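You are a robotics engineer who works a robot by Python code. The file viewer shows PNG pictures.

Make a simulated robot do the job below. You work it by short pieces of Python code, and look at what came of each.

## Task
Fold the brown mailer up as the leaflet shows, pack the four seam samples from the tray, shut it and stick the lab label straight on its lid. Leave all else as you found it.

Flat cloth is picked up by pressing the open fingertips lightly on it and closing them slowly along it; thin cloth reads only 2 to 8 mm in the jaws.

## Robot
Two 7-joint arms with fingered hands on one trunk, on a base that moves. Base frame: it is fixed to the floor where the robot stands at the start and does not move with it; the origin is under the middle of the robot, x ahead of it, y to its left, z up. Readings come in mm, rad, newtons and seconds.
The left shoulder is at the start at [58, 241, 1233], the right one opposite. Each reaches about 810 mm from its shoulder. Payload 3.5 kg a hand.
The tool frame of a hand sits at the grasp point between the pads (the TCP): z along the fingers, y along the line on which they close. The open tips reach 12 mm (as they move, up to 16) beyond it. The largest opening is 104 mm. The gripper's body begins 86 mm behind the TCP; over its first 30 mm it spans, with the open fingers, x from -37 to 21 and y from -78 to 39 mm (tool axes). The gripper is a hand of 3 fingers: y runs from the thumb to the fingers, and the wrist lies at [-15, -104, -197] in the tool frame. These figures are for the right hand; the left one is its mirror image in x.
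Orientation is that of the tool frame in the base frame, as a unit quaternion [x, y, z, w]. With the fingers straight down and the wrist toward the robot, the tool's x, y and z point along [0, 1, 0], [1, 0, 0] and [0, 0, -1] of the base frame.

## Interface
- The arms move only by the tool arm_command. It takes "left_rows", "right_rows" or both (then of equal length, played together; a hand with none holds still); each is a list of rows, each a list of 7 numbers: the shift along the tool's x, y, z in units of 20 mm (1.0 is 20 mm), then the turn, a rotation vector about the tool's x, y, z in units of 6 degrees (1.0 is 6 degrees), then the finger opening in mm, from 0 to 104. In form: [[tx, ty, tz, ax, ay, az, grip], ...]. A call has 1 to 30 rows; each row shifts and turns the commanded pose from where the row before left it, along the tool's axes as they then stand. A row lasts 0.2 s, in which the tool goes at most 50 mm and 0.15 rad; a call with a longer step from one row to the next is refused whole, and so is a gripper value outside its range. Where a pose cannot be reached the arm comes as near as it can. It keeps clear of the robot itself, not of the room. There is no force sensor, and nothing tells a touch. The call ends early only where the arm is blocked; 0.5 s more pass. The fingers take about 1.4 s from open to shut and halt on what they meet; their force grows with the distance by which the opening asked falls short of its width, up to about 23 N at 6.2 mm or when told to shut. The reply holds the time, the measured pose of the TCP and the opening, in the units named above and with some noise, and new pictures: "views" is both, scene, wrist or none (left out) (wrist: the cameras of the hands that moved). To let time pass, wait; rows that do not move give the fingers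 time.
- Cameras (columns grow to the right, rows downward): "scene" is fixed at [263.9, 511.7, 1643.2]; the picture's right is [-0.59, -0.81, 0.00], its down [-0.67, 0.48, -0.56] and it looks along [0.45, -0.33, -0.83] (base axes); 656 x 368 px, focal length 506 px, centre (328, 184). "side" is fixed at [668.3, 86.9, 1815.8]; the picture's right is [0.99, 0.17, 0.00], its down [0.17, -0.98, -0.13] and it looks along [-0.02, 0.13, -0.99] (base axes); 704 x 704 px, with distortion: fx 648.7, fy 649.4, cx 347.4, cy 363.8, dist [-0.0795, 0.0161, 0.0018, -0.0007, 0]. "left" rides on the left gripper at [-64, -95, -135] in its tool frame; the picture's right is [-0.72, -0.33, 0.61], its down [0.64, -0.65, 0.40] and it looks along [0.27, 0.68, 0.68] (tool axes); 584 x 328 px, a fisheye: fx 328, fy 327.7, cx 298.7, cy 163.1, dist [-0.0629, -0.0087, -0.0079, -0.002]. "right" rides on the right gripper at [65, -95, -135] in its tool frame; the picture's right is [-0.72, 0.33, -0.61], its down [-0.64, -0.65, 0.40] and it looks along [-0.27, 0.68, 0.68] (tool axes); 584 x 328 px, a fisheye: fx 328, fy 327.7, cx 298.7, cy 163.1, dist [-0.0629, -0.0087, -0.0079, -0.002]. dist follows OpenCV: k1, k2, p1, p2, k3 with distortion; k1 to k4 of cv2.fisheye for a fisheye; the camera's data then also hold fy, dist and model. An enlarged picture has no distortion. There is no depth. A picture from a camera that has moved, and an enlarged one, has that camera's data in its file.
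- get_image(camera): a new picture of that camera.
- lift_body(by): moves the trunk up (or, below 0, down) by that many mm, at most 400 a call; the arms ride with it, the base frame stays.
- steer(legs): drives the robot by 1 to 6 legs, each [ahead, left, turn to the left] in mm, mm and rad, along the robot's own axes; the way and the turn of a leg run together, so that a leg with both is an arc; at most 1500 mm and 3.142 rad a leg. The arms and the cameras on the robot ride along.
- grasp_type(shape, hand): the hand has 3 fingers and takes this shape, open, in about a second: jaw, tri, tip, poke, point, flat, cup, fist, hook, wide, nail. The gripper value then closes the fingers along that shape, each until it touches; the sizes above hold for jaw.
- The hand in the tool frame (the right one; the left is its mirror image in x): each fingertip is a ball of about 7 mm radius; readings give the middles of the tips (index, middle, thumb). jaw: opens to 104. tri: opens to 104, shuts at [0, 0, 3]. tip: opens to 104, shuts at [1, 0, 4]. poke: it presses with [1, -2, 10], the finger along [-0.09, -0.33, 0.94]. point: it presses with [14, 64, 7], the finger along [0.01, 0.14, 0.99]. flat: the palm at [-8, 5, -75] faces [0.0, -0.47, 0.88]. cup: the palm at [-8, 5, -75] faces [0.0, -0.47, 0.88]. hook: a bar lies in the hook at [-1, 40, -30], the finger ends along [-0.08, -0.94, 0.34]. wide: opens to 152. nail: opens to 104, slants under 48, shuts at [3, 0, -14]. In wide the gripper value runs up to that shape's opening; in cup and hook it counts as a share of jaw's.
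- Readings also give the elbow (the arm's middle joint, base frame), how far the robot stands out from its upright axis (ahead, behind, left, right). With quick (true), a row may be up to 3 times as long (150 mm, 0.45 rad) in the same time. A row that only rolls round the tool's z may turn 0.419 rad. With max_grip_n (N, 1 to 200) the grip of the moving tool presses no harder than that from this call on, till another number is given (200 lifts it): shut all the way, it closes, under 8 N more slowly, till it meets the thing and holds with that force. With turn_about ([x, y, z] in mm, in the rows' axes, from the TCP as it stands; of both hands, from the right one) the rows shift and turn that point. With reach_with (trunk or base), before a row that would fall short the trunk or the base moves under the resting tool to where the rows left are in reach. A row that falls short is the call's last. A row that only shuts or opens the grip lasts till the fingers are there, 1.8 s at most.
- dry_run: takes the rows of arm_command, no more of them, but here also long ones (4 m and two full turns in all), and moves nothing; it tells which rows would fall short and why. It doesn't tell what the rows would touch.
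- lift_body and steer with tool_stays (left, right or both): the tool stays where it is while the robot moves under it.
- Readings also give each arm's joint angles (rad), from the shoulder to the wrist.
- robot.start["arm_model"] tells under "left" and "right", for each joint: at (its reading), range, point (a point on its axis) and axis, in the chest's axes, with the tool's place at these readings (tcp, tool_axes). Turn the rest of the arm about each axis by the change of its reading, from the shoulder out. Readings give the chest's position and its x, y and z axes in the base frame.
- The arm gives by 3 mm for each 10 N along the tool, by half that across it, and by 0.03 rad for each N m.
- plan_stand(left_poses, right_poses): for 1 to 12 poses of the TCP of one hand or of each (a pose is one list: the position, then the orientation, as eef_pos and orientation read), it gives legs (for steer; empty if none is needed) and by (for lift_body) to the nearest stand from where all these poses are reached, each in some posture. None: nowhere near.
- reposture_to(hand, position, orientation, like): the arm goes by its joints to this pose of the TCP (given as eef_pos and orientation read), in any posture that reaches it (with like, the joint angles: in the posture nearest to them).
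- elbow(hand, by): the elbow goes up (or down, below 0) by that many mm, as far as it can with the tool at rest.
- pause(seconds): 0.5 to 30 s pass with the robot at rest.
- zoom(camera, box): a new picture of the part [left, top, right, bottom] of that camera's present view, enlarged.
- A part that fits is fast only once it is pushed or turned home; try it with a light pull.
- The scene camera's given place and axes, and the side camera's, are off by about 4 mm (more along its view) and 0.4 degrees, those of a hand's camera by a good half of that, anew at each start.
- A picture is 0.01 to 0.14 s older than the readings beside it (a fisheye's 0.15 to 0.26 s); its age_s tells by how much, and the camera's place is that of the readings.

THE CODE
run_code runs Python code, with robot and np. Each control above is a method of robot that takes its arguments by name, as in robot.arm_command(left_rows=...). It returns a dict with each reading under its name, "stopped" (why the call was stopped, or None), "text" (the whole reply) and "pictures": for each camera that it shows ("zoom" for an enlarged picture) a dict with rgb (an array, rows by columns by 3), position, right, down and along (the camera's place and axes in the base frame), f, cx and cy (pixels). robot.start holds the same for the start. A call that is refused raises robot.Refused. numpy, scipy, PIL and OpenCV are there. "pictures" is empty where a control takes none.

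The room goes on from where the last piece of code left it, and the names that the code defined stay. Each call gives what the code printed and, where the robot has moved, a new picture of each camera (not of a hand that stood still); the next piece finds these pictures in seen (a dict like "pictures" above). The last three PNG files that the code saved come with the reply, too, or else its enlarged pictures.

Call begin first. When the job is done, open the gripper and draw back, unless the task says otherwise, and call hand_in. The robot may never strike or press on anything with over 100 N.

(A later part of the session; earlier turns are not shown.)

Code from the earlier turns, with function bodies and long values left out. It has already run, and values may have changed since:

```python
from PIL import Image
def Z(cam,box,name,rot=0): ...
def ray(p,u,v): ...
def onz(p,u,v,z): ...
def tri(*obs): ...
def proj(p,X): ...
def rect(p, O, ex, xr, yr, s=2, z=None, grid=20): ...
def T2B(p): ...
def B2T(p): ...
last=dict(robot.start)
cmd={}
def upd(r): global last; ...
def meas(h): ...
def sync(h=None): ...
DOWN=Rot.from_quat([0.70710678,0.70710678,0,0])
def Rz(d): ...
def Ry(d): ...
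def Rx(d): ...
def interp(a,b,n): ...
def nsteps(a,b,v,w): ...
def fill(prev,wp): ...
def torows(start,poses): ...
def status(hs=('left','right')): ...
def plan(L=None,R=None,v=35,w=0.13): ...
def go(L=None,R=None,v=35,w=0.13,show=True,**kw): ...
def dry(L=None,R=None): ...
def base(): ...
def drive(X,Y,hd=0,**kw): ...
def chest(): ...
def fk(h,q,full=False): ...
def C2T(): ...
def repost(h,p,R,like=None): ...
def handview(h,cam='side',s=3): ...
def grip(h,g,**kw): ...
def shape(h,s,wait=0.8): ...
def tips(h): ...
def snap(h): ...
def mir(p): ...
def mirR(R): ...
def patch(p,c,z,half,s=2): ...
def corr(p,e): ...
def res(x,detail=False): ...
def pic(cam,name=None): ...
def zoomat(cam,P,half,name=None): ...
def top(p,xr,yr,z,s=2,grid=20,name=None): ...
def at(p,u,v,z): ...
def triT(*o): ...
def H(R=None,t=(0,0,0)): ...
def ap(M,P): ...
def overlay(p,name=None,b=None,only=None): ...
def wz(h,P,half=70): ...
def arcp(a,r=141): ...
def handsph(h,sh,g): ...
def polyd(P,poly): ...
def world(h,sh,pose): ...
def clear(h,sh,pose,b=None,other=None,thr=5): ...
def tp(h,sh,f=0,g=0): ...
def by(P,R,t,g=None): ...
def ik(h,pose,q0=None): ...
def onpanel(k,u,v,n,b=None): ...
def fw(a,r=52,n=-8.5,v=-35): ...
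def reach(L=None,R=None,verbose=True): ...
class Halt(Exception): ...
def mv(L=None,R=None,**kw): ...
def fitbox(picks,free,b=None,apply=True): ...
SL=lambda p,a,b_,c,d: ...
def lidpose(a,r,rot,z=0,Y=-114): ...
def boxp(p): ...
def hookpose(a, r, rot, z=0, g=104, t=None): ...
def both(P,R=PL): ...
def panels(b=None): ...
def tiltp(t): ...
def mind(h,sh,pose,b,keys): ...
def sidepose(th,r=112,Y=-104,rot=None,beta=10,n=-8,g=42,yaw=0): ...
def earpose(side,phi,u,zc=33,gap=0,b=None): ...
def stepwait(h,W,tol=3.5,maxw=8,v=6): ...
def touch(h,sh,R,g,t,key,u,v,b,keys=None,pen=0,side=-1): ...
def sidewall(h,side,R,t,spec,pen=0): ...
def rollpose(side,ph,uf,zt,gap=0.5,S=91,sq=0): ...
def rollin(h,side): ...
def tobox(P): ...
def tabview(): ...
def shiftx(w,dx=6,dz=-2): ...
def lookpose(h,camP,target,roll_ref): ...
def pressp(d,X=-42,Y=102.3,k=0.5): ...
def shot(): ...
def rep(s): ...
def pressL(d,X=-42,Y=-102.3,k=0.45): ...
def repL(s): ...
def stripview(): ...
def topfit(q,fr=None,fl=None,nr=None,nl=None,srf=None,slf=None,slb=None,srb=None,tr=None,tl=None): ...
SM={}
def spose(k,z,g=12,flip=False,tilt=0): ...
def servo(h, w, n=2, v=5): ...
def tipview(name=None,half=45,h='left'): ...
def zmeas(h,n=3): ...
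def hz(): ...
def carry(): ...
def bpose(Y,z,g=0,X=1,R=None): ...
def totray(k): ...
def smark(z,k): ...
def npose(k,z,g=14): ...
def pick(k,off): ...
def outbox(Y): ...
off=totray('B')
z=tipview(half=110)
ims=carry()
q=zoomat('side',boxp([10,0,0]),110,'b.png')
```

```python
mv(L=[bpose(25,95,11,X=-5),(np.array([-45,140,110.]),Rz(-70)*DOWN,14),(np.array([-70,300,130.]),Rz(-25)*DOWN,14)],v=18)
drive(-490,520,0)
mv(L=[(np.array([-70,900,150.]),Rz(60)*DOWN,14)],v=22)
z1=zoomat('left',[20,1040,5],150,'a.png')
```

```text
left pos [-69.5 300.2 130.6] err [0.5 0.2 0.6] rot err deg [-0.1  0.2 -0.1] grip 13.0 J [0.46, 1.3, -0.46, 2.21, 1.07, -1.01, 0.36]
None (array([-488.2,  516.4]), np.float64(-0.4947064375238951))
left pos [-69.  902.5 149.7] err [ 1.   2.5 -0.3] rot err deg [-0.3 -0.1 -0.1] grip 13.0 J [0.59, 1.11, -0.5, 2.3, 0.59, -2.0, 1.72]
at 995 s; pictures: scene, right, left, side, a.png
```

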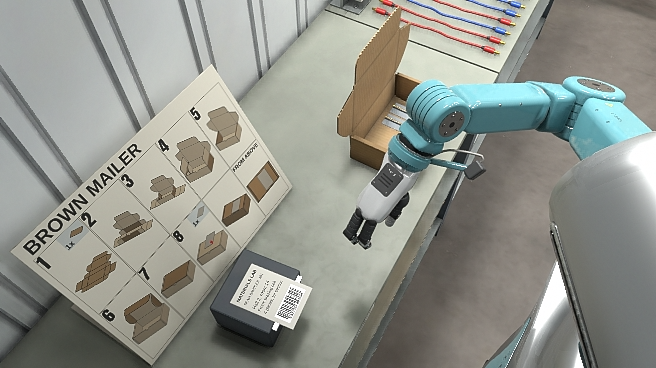

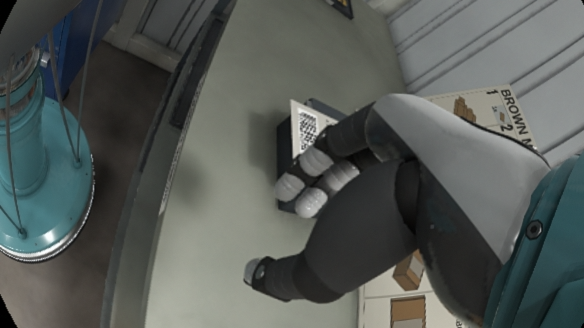

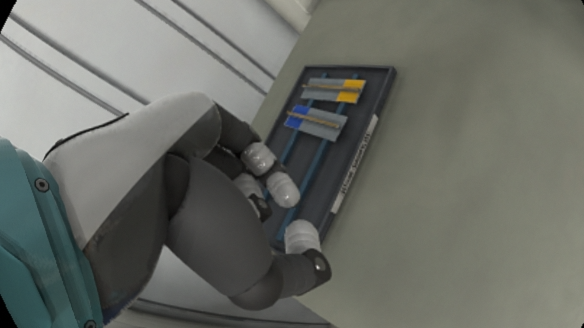

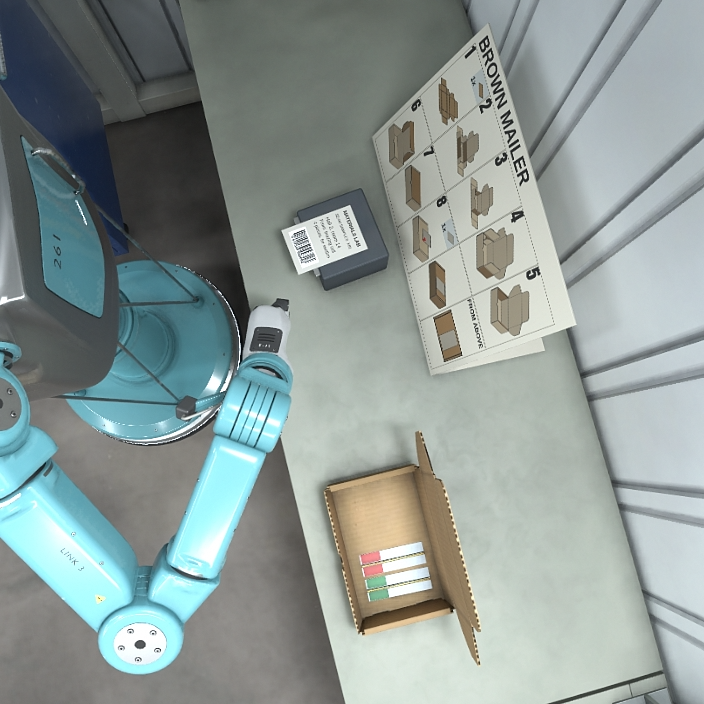

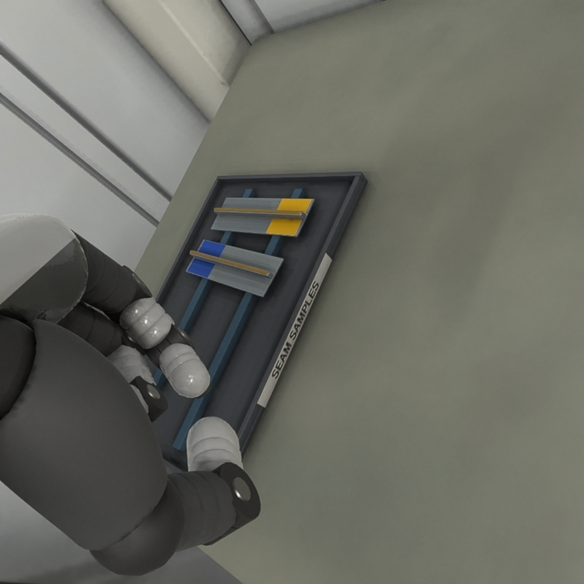

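```python
mv(L=[(np.array([20,1100,100.]),Rz(5)*DOWN,14)],v=20)
z1=zoomat('left',[70,1078,12],85,'a.png');Image.fromarray(smark(z1,'Y')).save('b.png')
```

```text
left pos [  21.8 1100.7   98.6] err [ 1.8  0.7 -1.4] rot err deg [-0.1 -0.1 -0.1] grip 13.0 J [0.5, 1.3, -0.39, 1.31, 1.38, -0.84, -0.08]
at 998 s; pictures: scene, left, side, a.png, b.png
```

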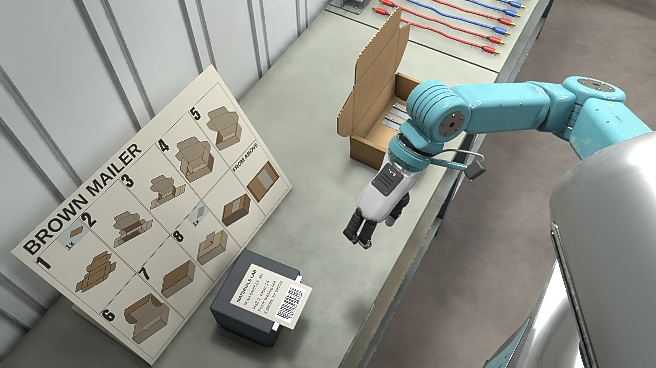

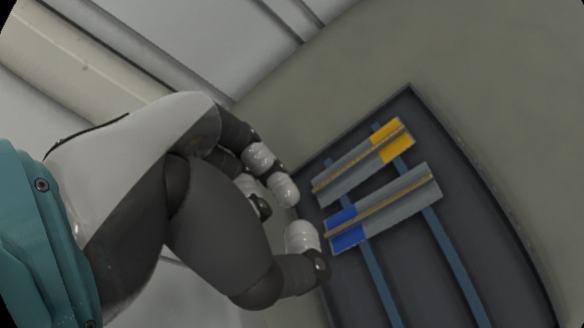

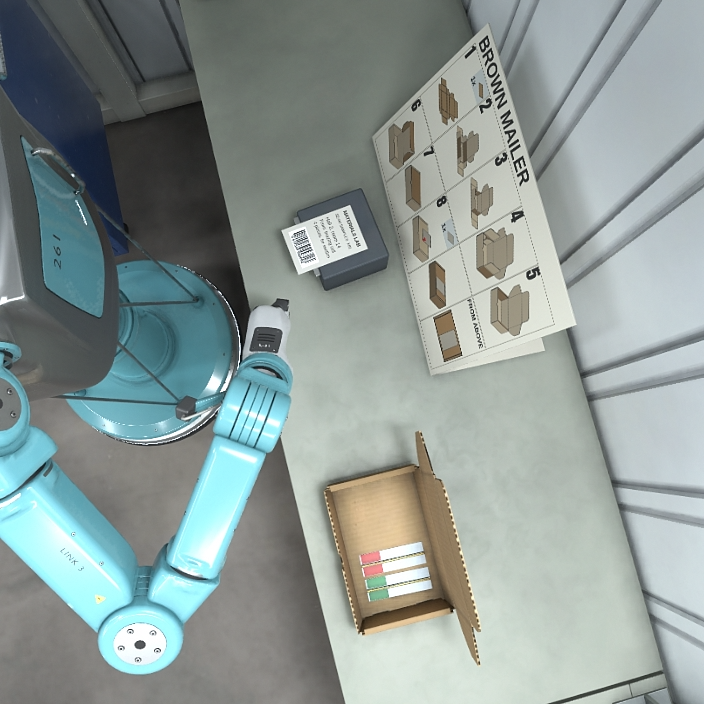

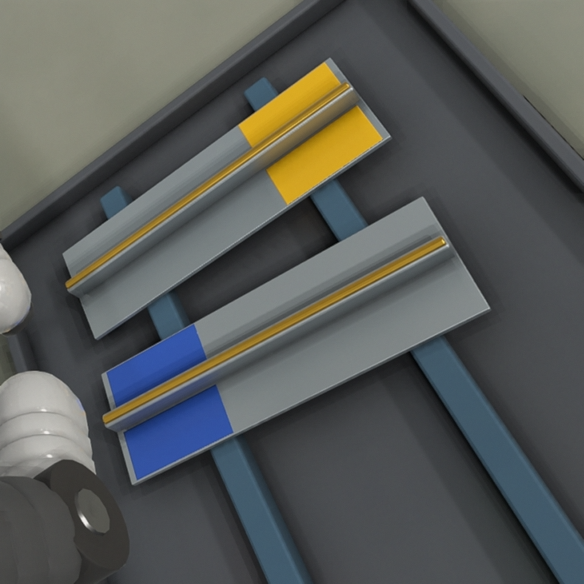

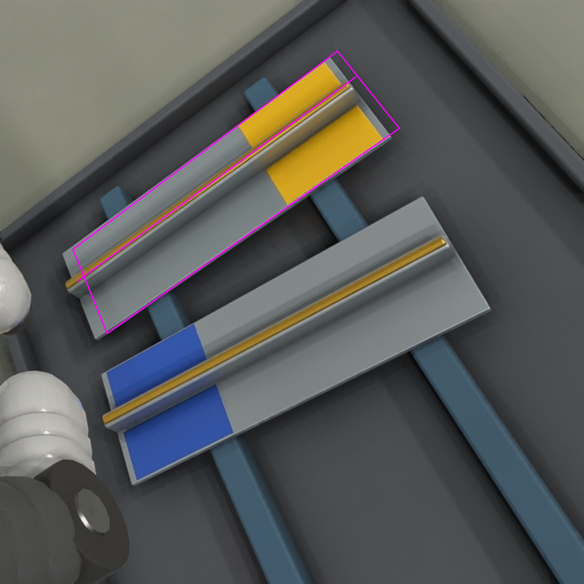

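```python
def remeas(k,z,cs,zp=11.2):
    P=np.array([at(z,*uv,zp) for uv in cs]);d=P[1]+P[2]-P[0]-P[3]
    SM[k].update(c=np.r_[P.mean(0)[:2],zp+7],a=np.degrees(np.arctan2(d[1],d[0])));print(k,SM[k],np.linalg.norm(d)/2,np.linalg.norm(P[0]-P[3]))
remeas('B',z1,[(101,374),(424,197),(491,308),(133,484)])
remeas('Y',z1,[(62,255),(330,58),(391,137),(97,338)])
mv(L=[npose('B',60),npose('B',24)],v=15,show=False);off=servo('left',npose('B',24));print(off)
def pick(k,off,force=6,zl=15):
    for z in (14,9,7.5,6,4.5,3):
        w=npose(k,z);mv(L=[(w[0]+off,w[1],14)],v=4,show=False);m=zmeas('left',2);print(z,m)
        if m[2]-z>2.5: break
    grip('left',0,max_grip_n=force);upd(robot.pause(seconds=1.2));print(last['left_grip_width'],last['left_fingertips'])
    ims=[hz()]
    w=npose(k,zl);mv(L=[(w[0]+off,w[1],0)],v=4,show=False);upd(robot.pause(seconds=0.5));print(last['left_grip_width'],last['left_fingertips'])
    ims.append(hz());return ims
ims=pick('B',off,14)
for i in range(5):
    upd(robot.pause(seconds=1));print(last['left_grip_width'],last['left_fingertips'])
ims.append(hz());Image.fromarray(np.hstack(ims)).save('a.png')
```

```text
B {'c': array([  51.3, 1082.9,   18.2]), 'a': np.float64(-95.68456890362027), 'zp': np.float64(11.157315792337196)} 101.39685769159122 34.3497546529177
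Y {'c': array([ 101.2, 1078.8,   18.2]), 'a': np.float64(-90.49443962828799), 'zp': np.float64(11.218464653972575)} 100.98333909487702 34.01111620229067
[-1.7 -0.5 -0.6]
14 [  52.6 1087.    12.2]
9 [  50.9 1086.7    7.3]
7.5 [  52.5 1086.9    8.2]
6 [  54.3 1086.3    7.9]
4.5 [  54.5 1086.4    7.9]
1.9 [[-3.8, 5.1, -15.8], [8.8, -2.8, -57.5], [-2.8, -9.0, -16.7]]
0.2 [[-4.0, 5.1, -14.2], [8.5, -2.3, -58.2], [-2.1, -10.7, -15.5]]
0.2 [[-4.0, 5.1, -14.2], [8.5, -2.3, -58.2], [-2.1, -10.7, -15.5]]
0.2 [[-4.0, 5.1, -14.2], [8.5, -2.3, -58.2], [-2.1, -10.7, -15.5]]
0.2 [[-4.0, 5.1, -14.2], [8.5, -2.3, -58.2], [-2.1, -10.7, -15.5]]
0.2 [[-4.0, 5.1, -14.2], [8.5, -2.3, -58.2], [-2.1, -10.7, -15.5]]
0.1 [[-4.0, 5.1, -14.2], [8.5, -2.3, -58.2], [-2.1, -10.7, -15.5]]
at 1020 s; pictures: scene, left, side, a.png
```

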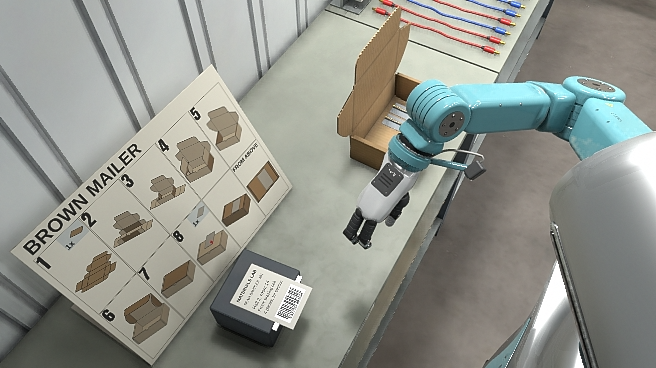

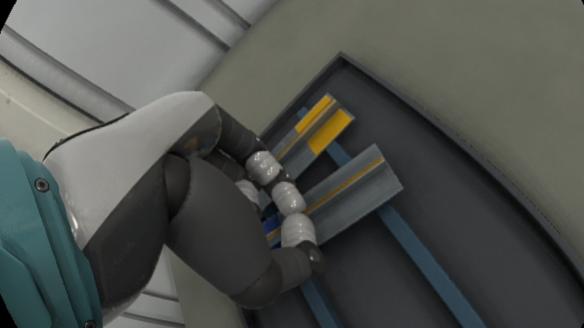

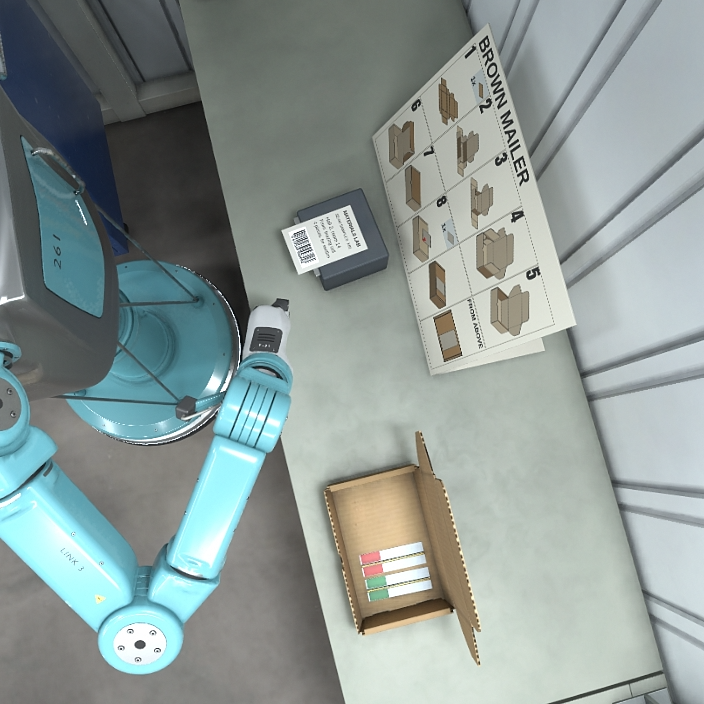

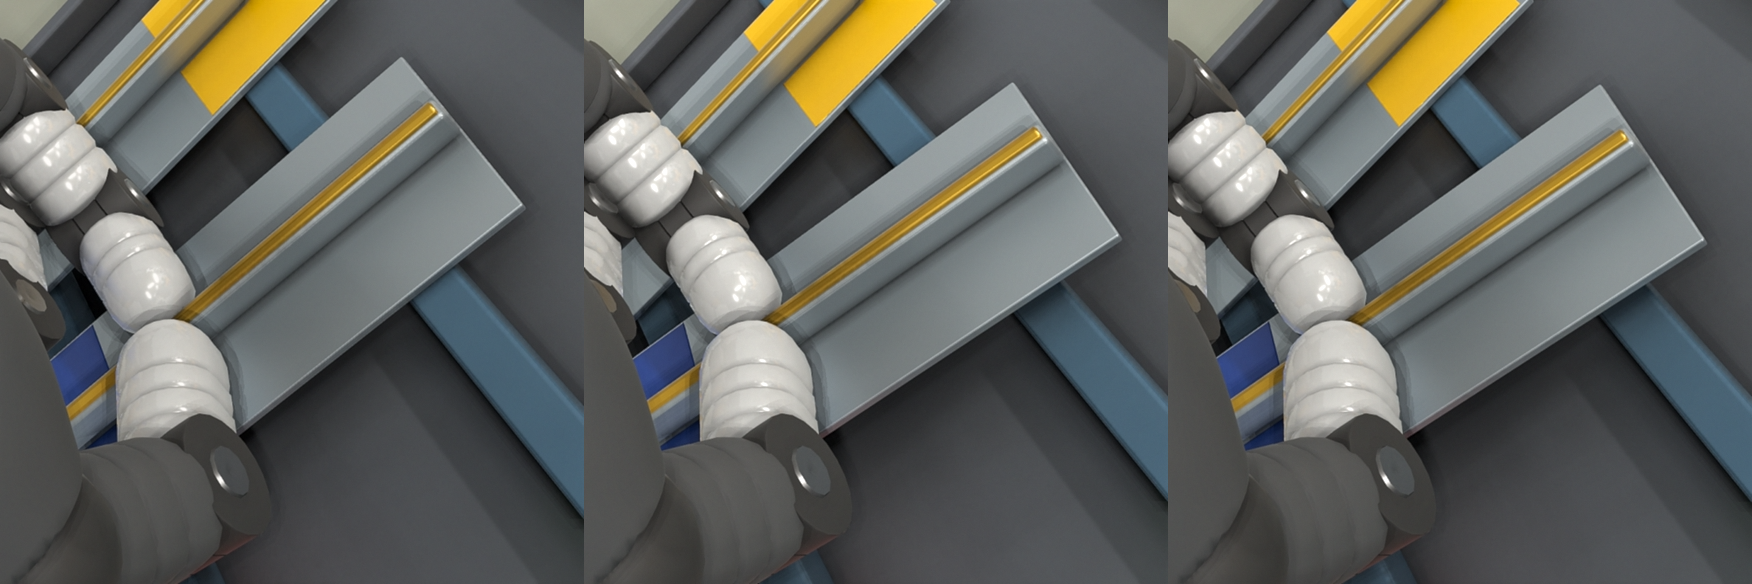

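```python
c=cmd['left'][0].copy();ims=[hz()]
mv(L=[(c+[0,0,3],None,None)]+[(c+d,None,None) for d in ([-10,0,3],[0,0,3],[0,10,3],[0,-10,3],[0,0,14],[0,0,2],[0,0,14],[0,0,2],[-10,0,3],[0,0,3])],v=25,show=False)
upd(robot.pause(seconds=0.5));ims.append(hz());print(last['left_fingertips'])
upd(robot.pause(seconds=12));ims.append(hz());print(last['left_fingertips'])
Image.fromarray(np.hstack(ims)).save('a.png')
```

```text
[[-3.9, 3.6, -14.3], [8.5, -2.3, -58.2], [-2.1, -10.7, -15.5]]
[[-3.9, 3.6, -14.3], [8.5, -2.3, -58.2], [-2.1, -10.7, -15.5]]
at 1035 s; pictures: scene, left, side, a.png
```

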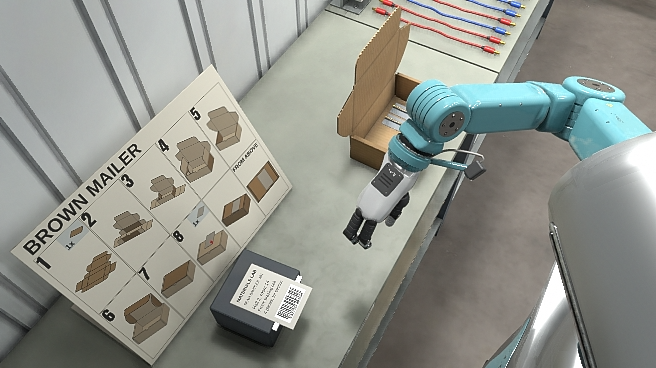

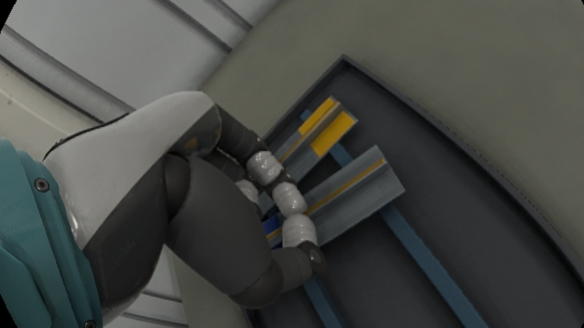

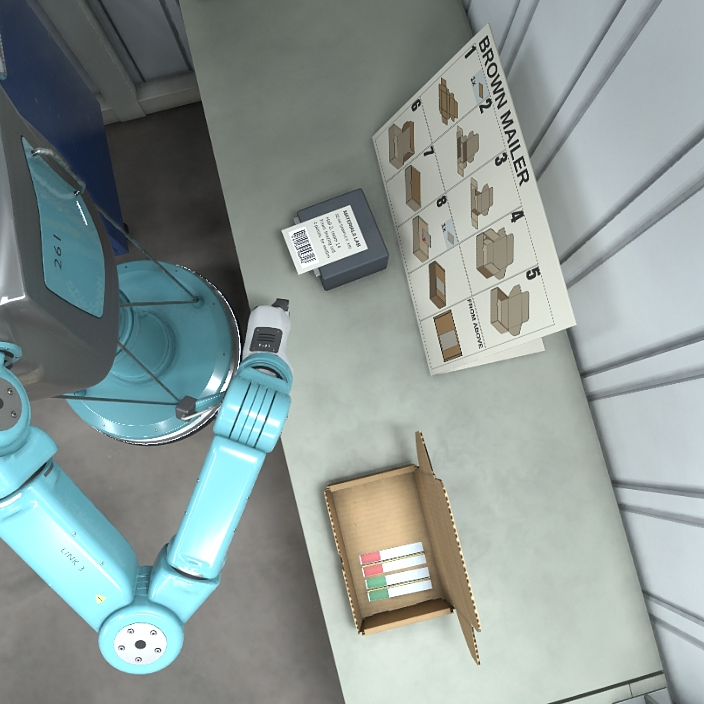

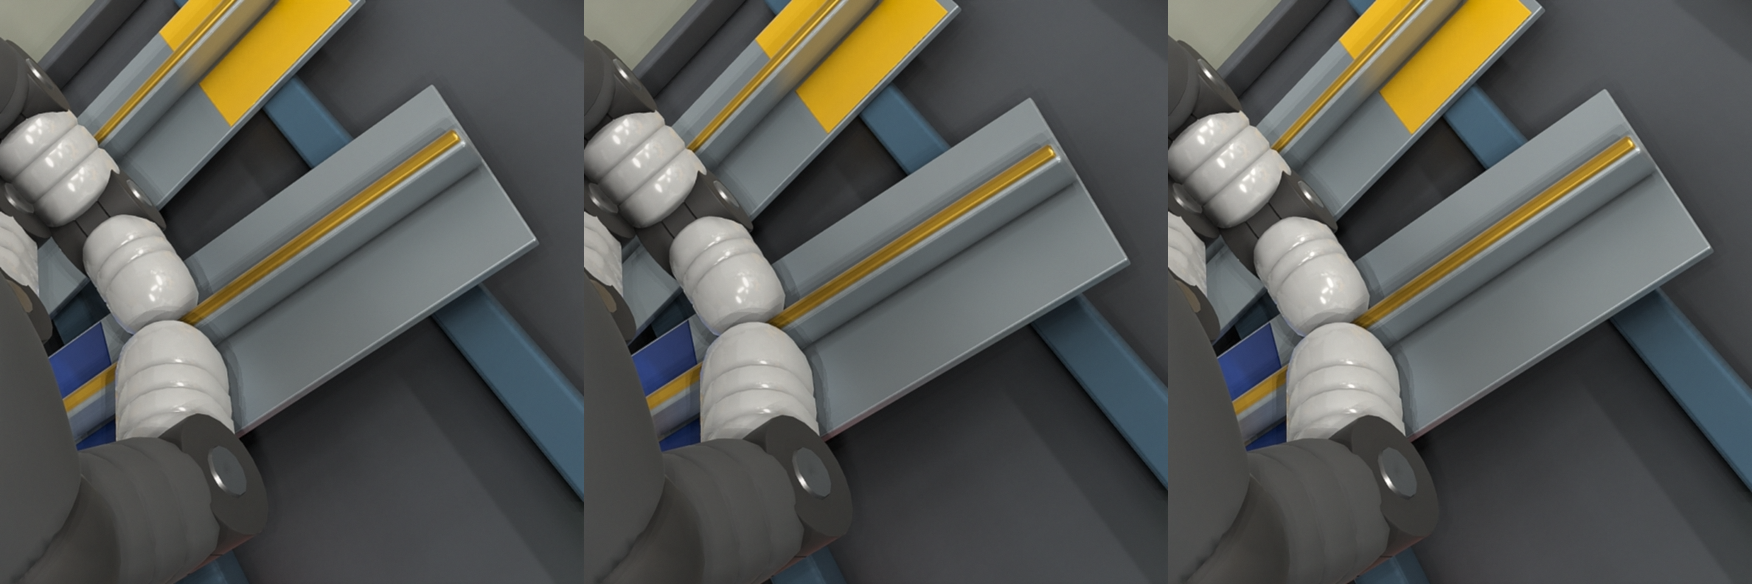

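```python
def held():
    t=last['left_fingertips'];return t
c=cmd['left']
mv(L=[(np.array([c[0][0],c[0][1],32.]),None,None),(np.array([10,950,36.]),Rz(-10)*DOWN,None),(np.array([-25,820,40.]),Rz(-25)*DOWN,None)],v=12,w=0.08)
Image.fromarray(hz()).save('a.png');print(held())
```

```text
left pos [-23.4 821.1  39.5] err [ 1.6  1.1 -0.5] rot err deg [-0.   0.1 -0.1] grip 0.1 J [0.38, 1.12, -0.54, 1.99, 0.92, -0.88, 0.23]
[[-3.9, 3.6, -14.3], [8.5, -2.3, -58.2], [-2.1, -10.7, -15.5]]
at 1041 s; pictures: scene, left, side, a.png
```

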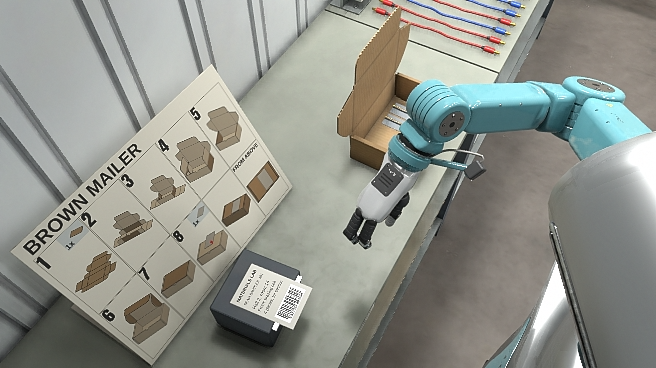

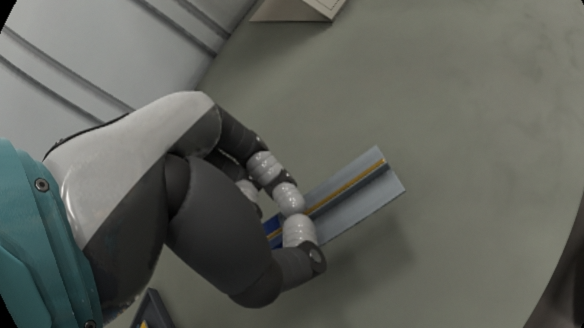

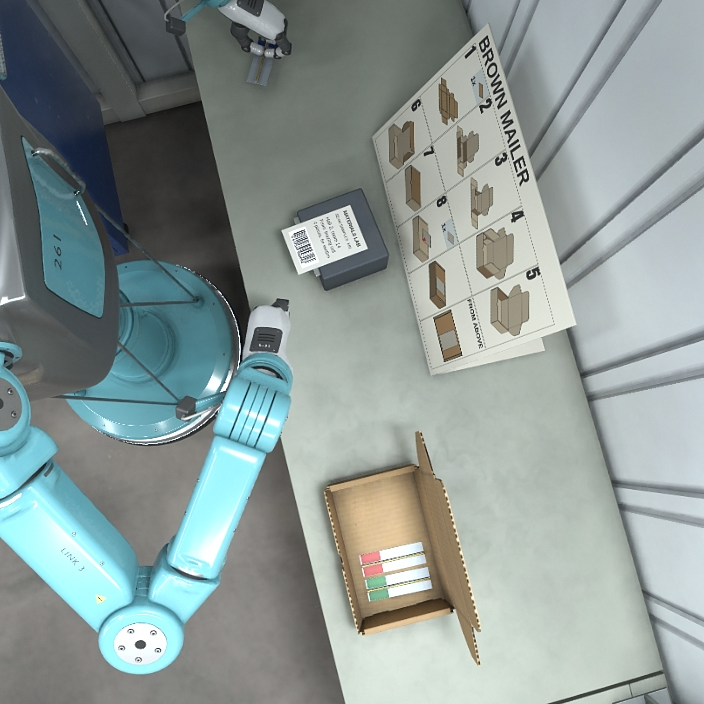

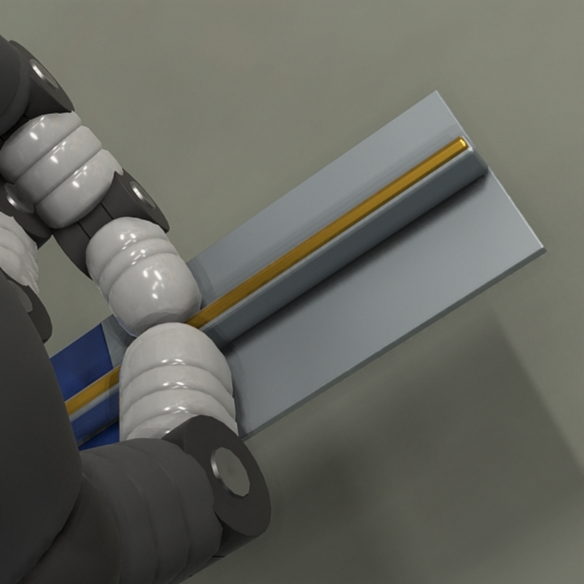

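```python
def carry2(Y):
    mv(L=[(np.array([-25,820,102.]),None,None)],v=12,show=False)
    drive(-505,0,0);ims=[hz()]
    mv(L=[(np.array([-40,140,95.]),Rz(-70)*DOWN,None),bpose(25,88,X=-3),bpose(Y,22,X=0)],v=18,w=0.11)
    ims.append(hz());Image.fromarray(np.hstack(ims)).save('a.png');return zoomat('side',boxp([10,0,0]),110,'b.png')
q=carry2(22)
```

```text
None (array([-503.6,   -5.1]), np.float64(-0.3801148784977335))
left pos [-25.8  14.5  22.4] err [0.1 0.9 0.4] rot err deg [-0.1  0.  -0. ] grip 0.1 J [0.92, 0.34, -0.97, 1.46, 1.24, -1.22, -0.79]
at 1051 s; pictures: scene, right, left, side, a.png, b.png
```

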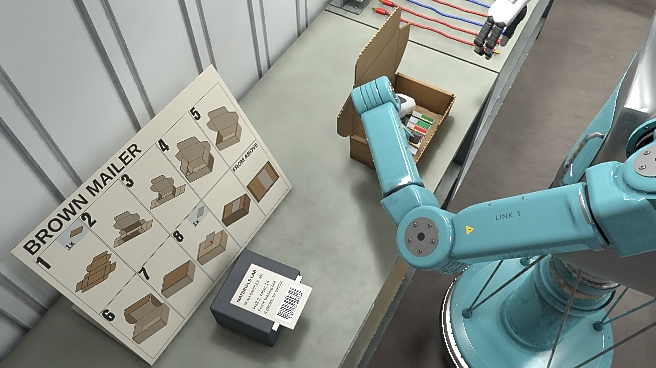

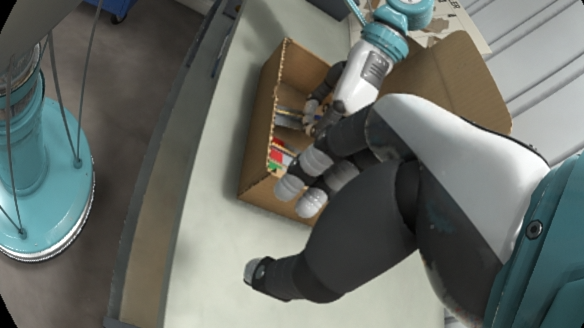

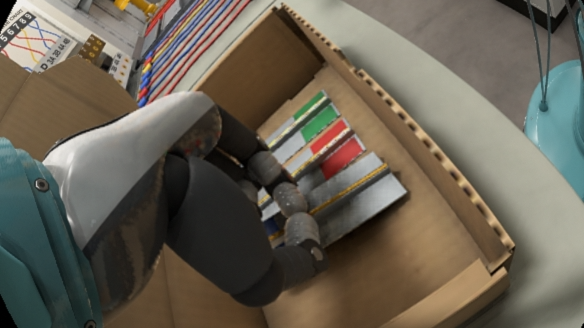

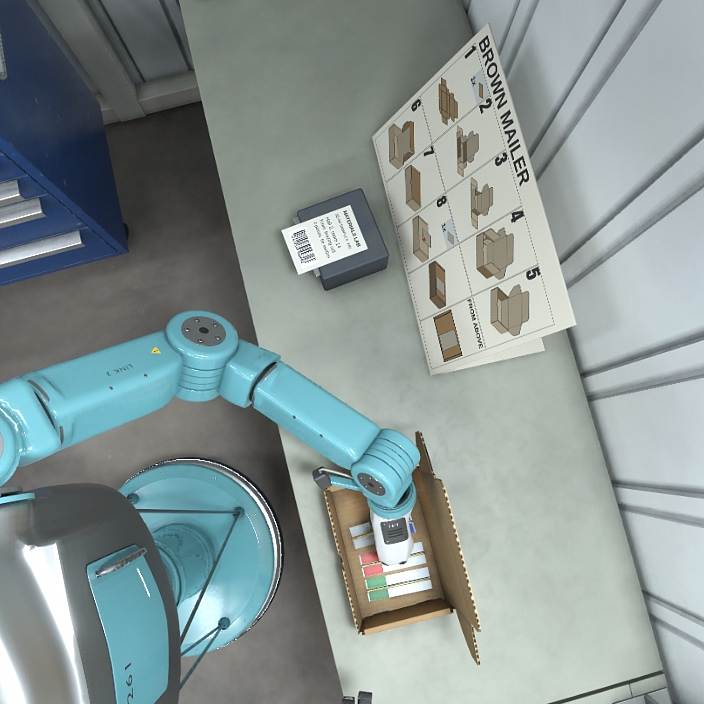

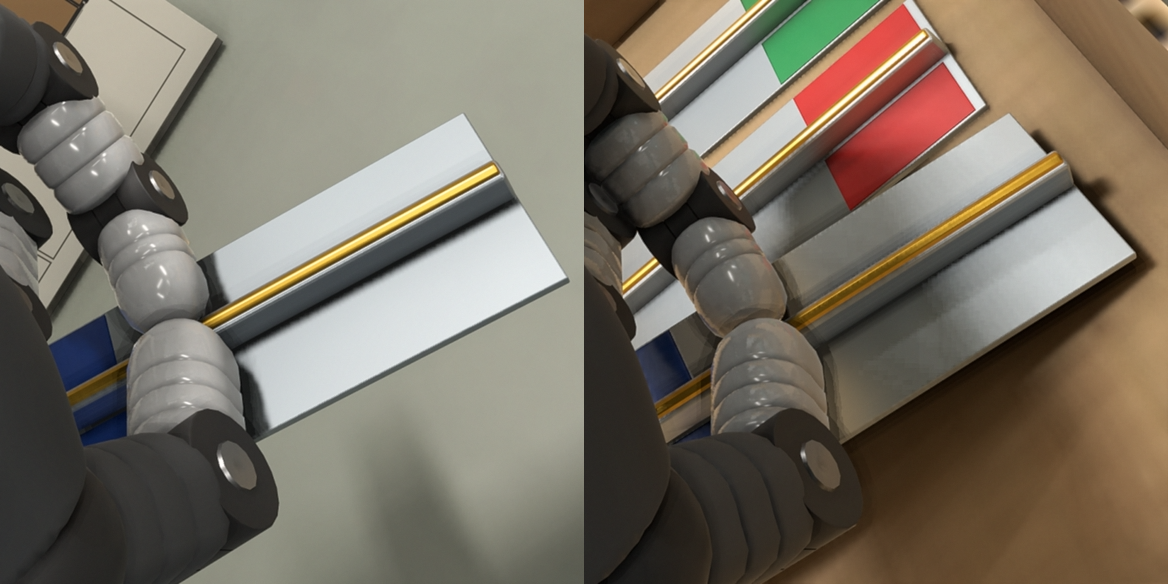

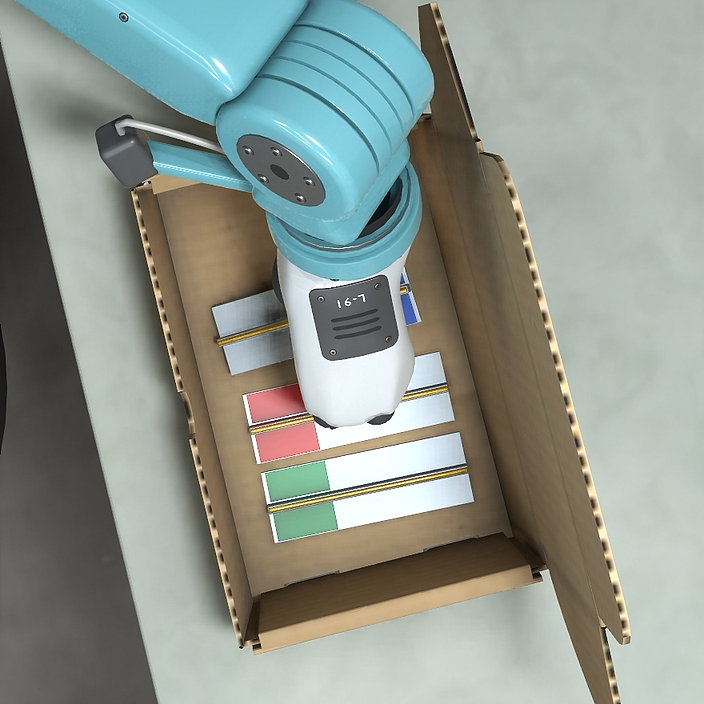

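```python
mv(L=[bpose(20,10,X=5)],v=6,show=False)
for z in (3,1):
    mv(L=[bpose(20,z,X=5)],v=3,show=False);print(z,tobox(zmeas('left',1)))
mv(L=[bpose(7,1,X=5)],v=3,show=False)
grip('left',11);upd(robot.pause(seconds=0.8));print(last['left_grip_width'])
outbox(7)
q=zoomat('side',boxp([10,0,0]),110,'b.png')
drive(-485,520,0)
mv(L=[(np.array([-30,950,120.]),Rz(0)*DOWN,14),(np.array([40,1100,100.]),Rz(5)*DOWN,14)],v=22)
z1=zoomat('left',[101,1078,12],75,'a.png');Image.fromarray(smark(z1,'Y')).save('c.png')
```

```text
3 [ 6.8 17.6  3.3]
1 [ 7.8 18.7  0.8]
11.5
left pos [-71.4 299.8 131.5] err [-1.4 -0.2  1.5] rot err deg [-0.  -0.3 -0.1] grip 12.6 J [0.39, 1.36, -0.42, 2.24, 1.08, -0.96, 0.39]
None (array([-485.4,  519.8]), np.float64(-0.5520022170369775))
left pos [  42.1 1099.5   98.9] err [ 2.1 -0.5 -1.1] rot err deg [-0.1 -0.1 -0.1] grip 12.6 J [0.57, 1.23, -0.38, 1.29, 1.29, -0.91, -0.07]
at 1071 s; pictures: scene, right, left, side, b.png, a.png, c.png
```

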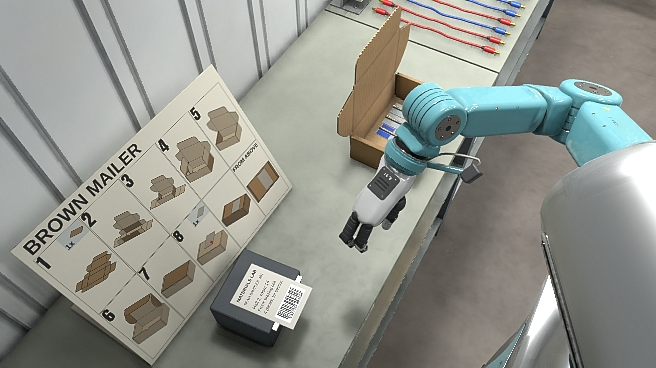

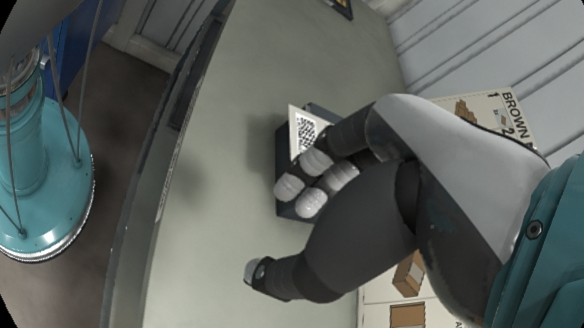

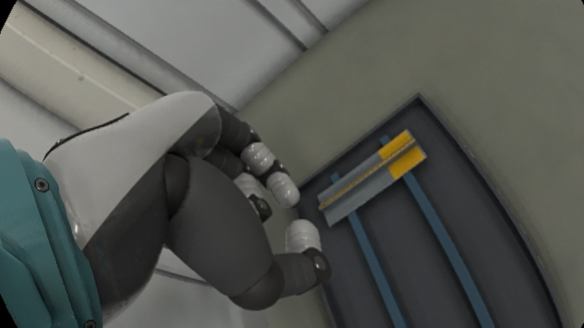

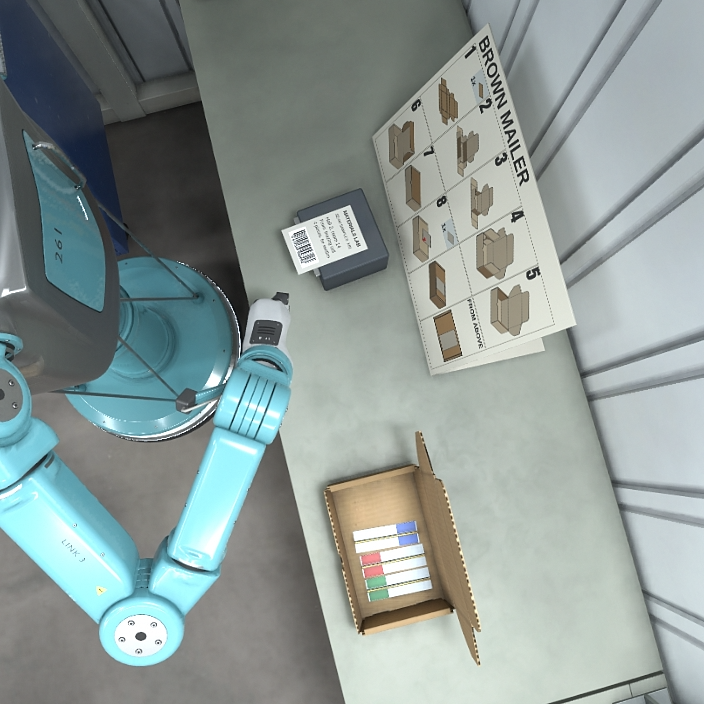

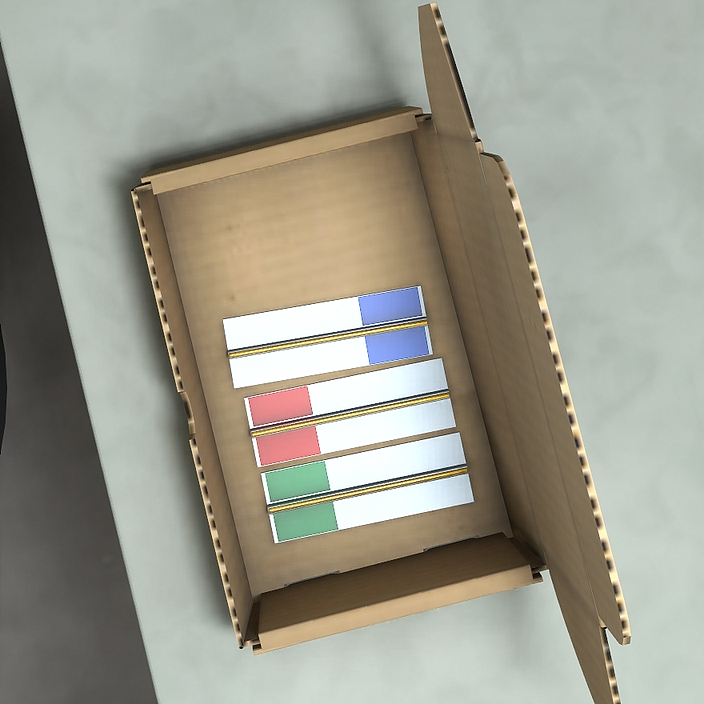

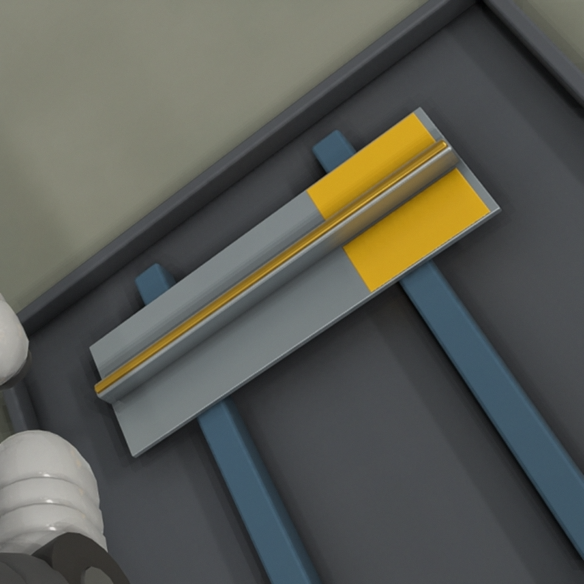

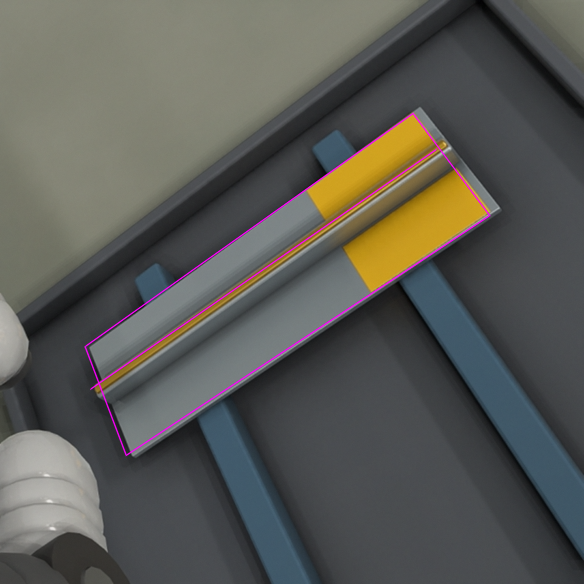

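```python
remeas('Y',z1,[(89,346),(420,107),(501,208),(134,456)])
SM['Y']['c']=SM['Y']['c']+[0,-0.7,0]
mv(L=[npose('Y',60),npose('Y',24)],v=15,show=False);off=servo('left',npose('Y',24));print(off)
ims=pick('Y',off,14)
c=cmd['left'][0].copy()
mv(L=[(c+[0,0,3],None,None)]+[(c+d,None,None) for d in ([-10,0,3],[0,0,3],[0,10,3],[0,-10,3],[0,0,14],[0,0,2],[-10,0,3])],v=25,show=False)
upd(robot.pause(seconds=3));ims.append(hz());print(last['left_fingertips'])
Image.fromarray(np.hstack(ims)).save('a.png')
```

```text
Y {'c': array([ 100.5, 1076.8,   18.2]), 'a': np.float64(-89.82971430245958), 'zp': np.float64(11.218464653972575)} 100.85470913301799 34.72403799141751
[-0.4  0.5  0.2]
14 [ 101.8 1080.    13.3]
9 [ 100.8 1079.2    8.8]
7.5 [ 102.9 1079.     7.8]
6 [ 103.  1079.     7.6]
4.5 [ 101.6 1079.1    7.2]
0.6 [[-3.6, 3.4, -15.7], [9.0, -3.0, -57.9], [-0.8, -10.8, -15.9]]
0.0 [[-4.5, 3.9, -13.5], [9.0, -2.0, -59.2], [-2.6, -10.3, -15.8]]
[[-4.5, 3.9, -13.5], [9.0, -2.0, -59.2], [-2.8, -11.3, -14.8]]
at 1093 s; pictures: scene, left, side, a.png
```

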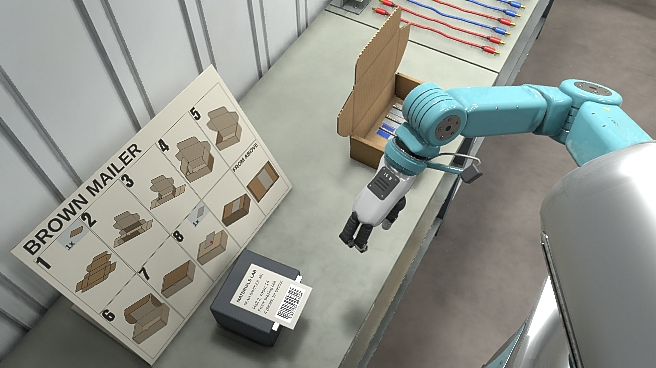

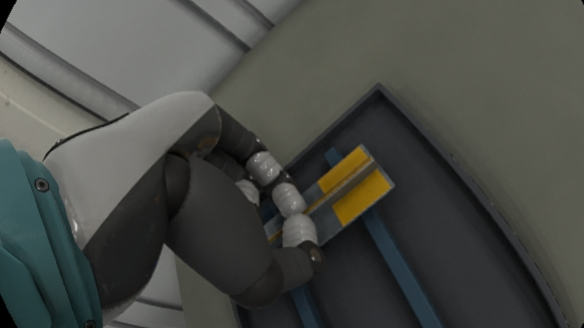

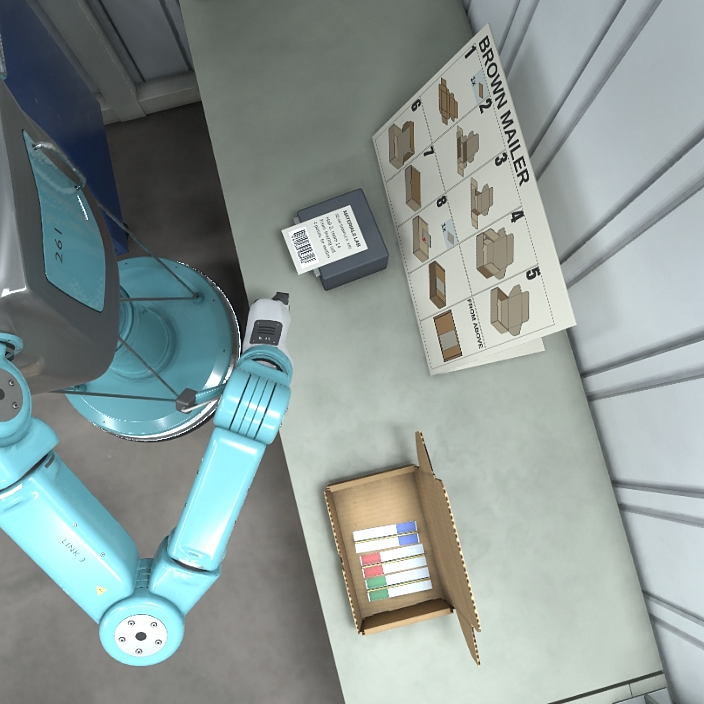

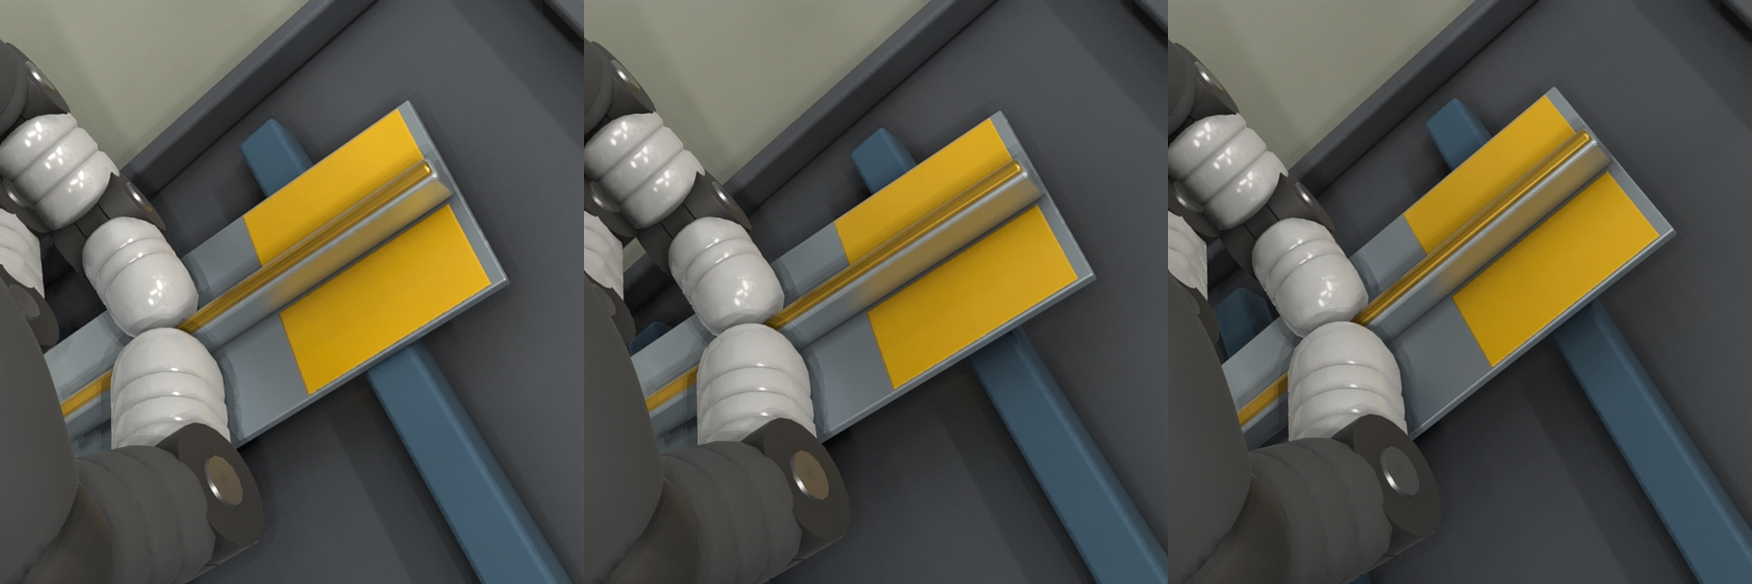

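```python
c=cmd['left']
mv(L=[(np.array([c[0][0],c[0][1],30.]),None,None),(np.array([20,950,32.]),Rz(-10)*DOWN,None),(np.array([-25,820,32.]),Rz(-25)*DOWN,None)],v=12,w=0.08)
ims=[hz()];upd(robot.pause(seconds=3));ims.append(hz())
Image.fromarray(np.hstack(ims)).save('a.png');print(held())
```

```text
left pos [-24.5 820.5  32.2] err [0.5 0.5 0.2] rot err deg [0.1 0.  0. ] grip 0.0 J [0.35, 1.08, -0.52, 2.0, 0.87, -0.9, 0.25]
[[-4.5, 3.9, -13.5], [9.0, -2.0, -59.2], [-2.8, -11.3, -14.8]]
at 1102 s; pictures: scene, left, side, a.png
```

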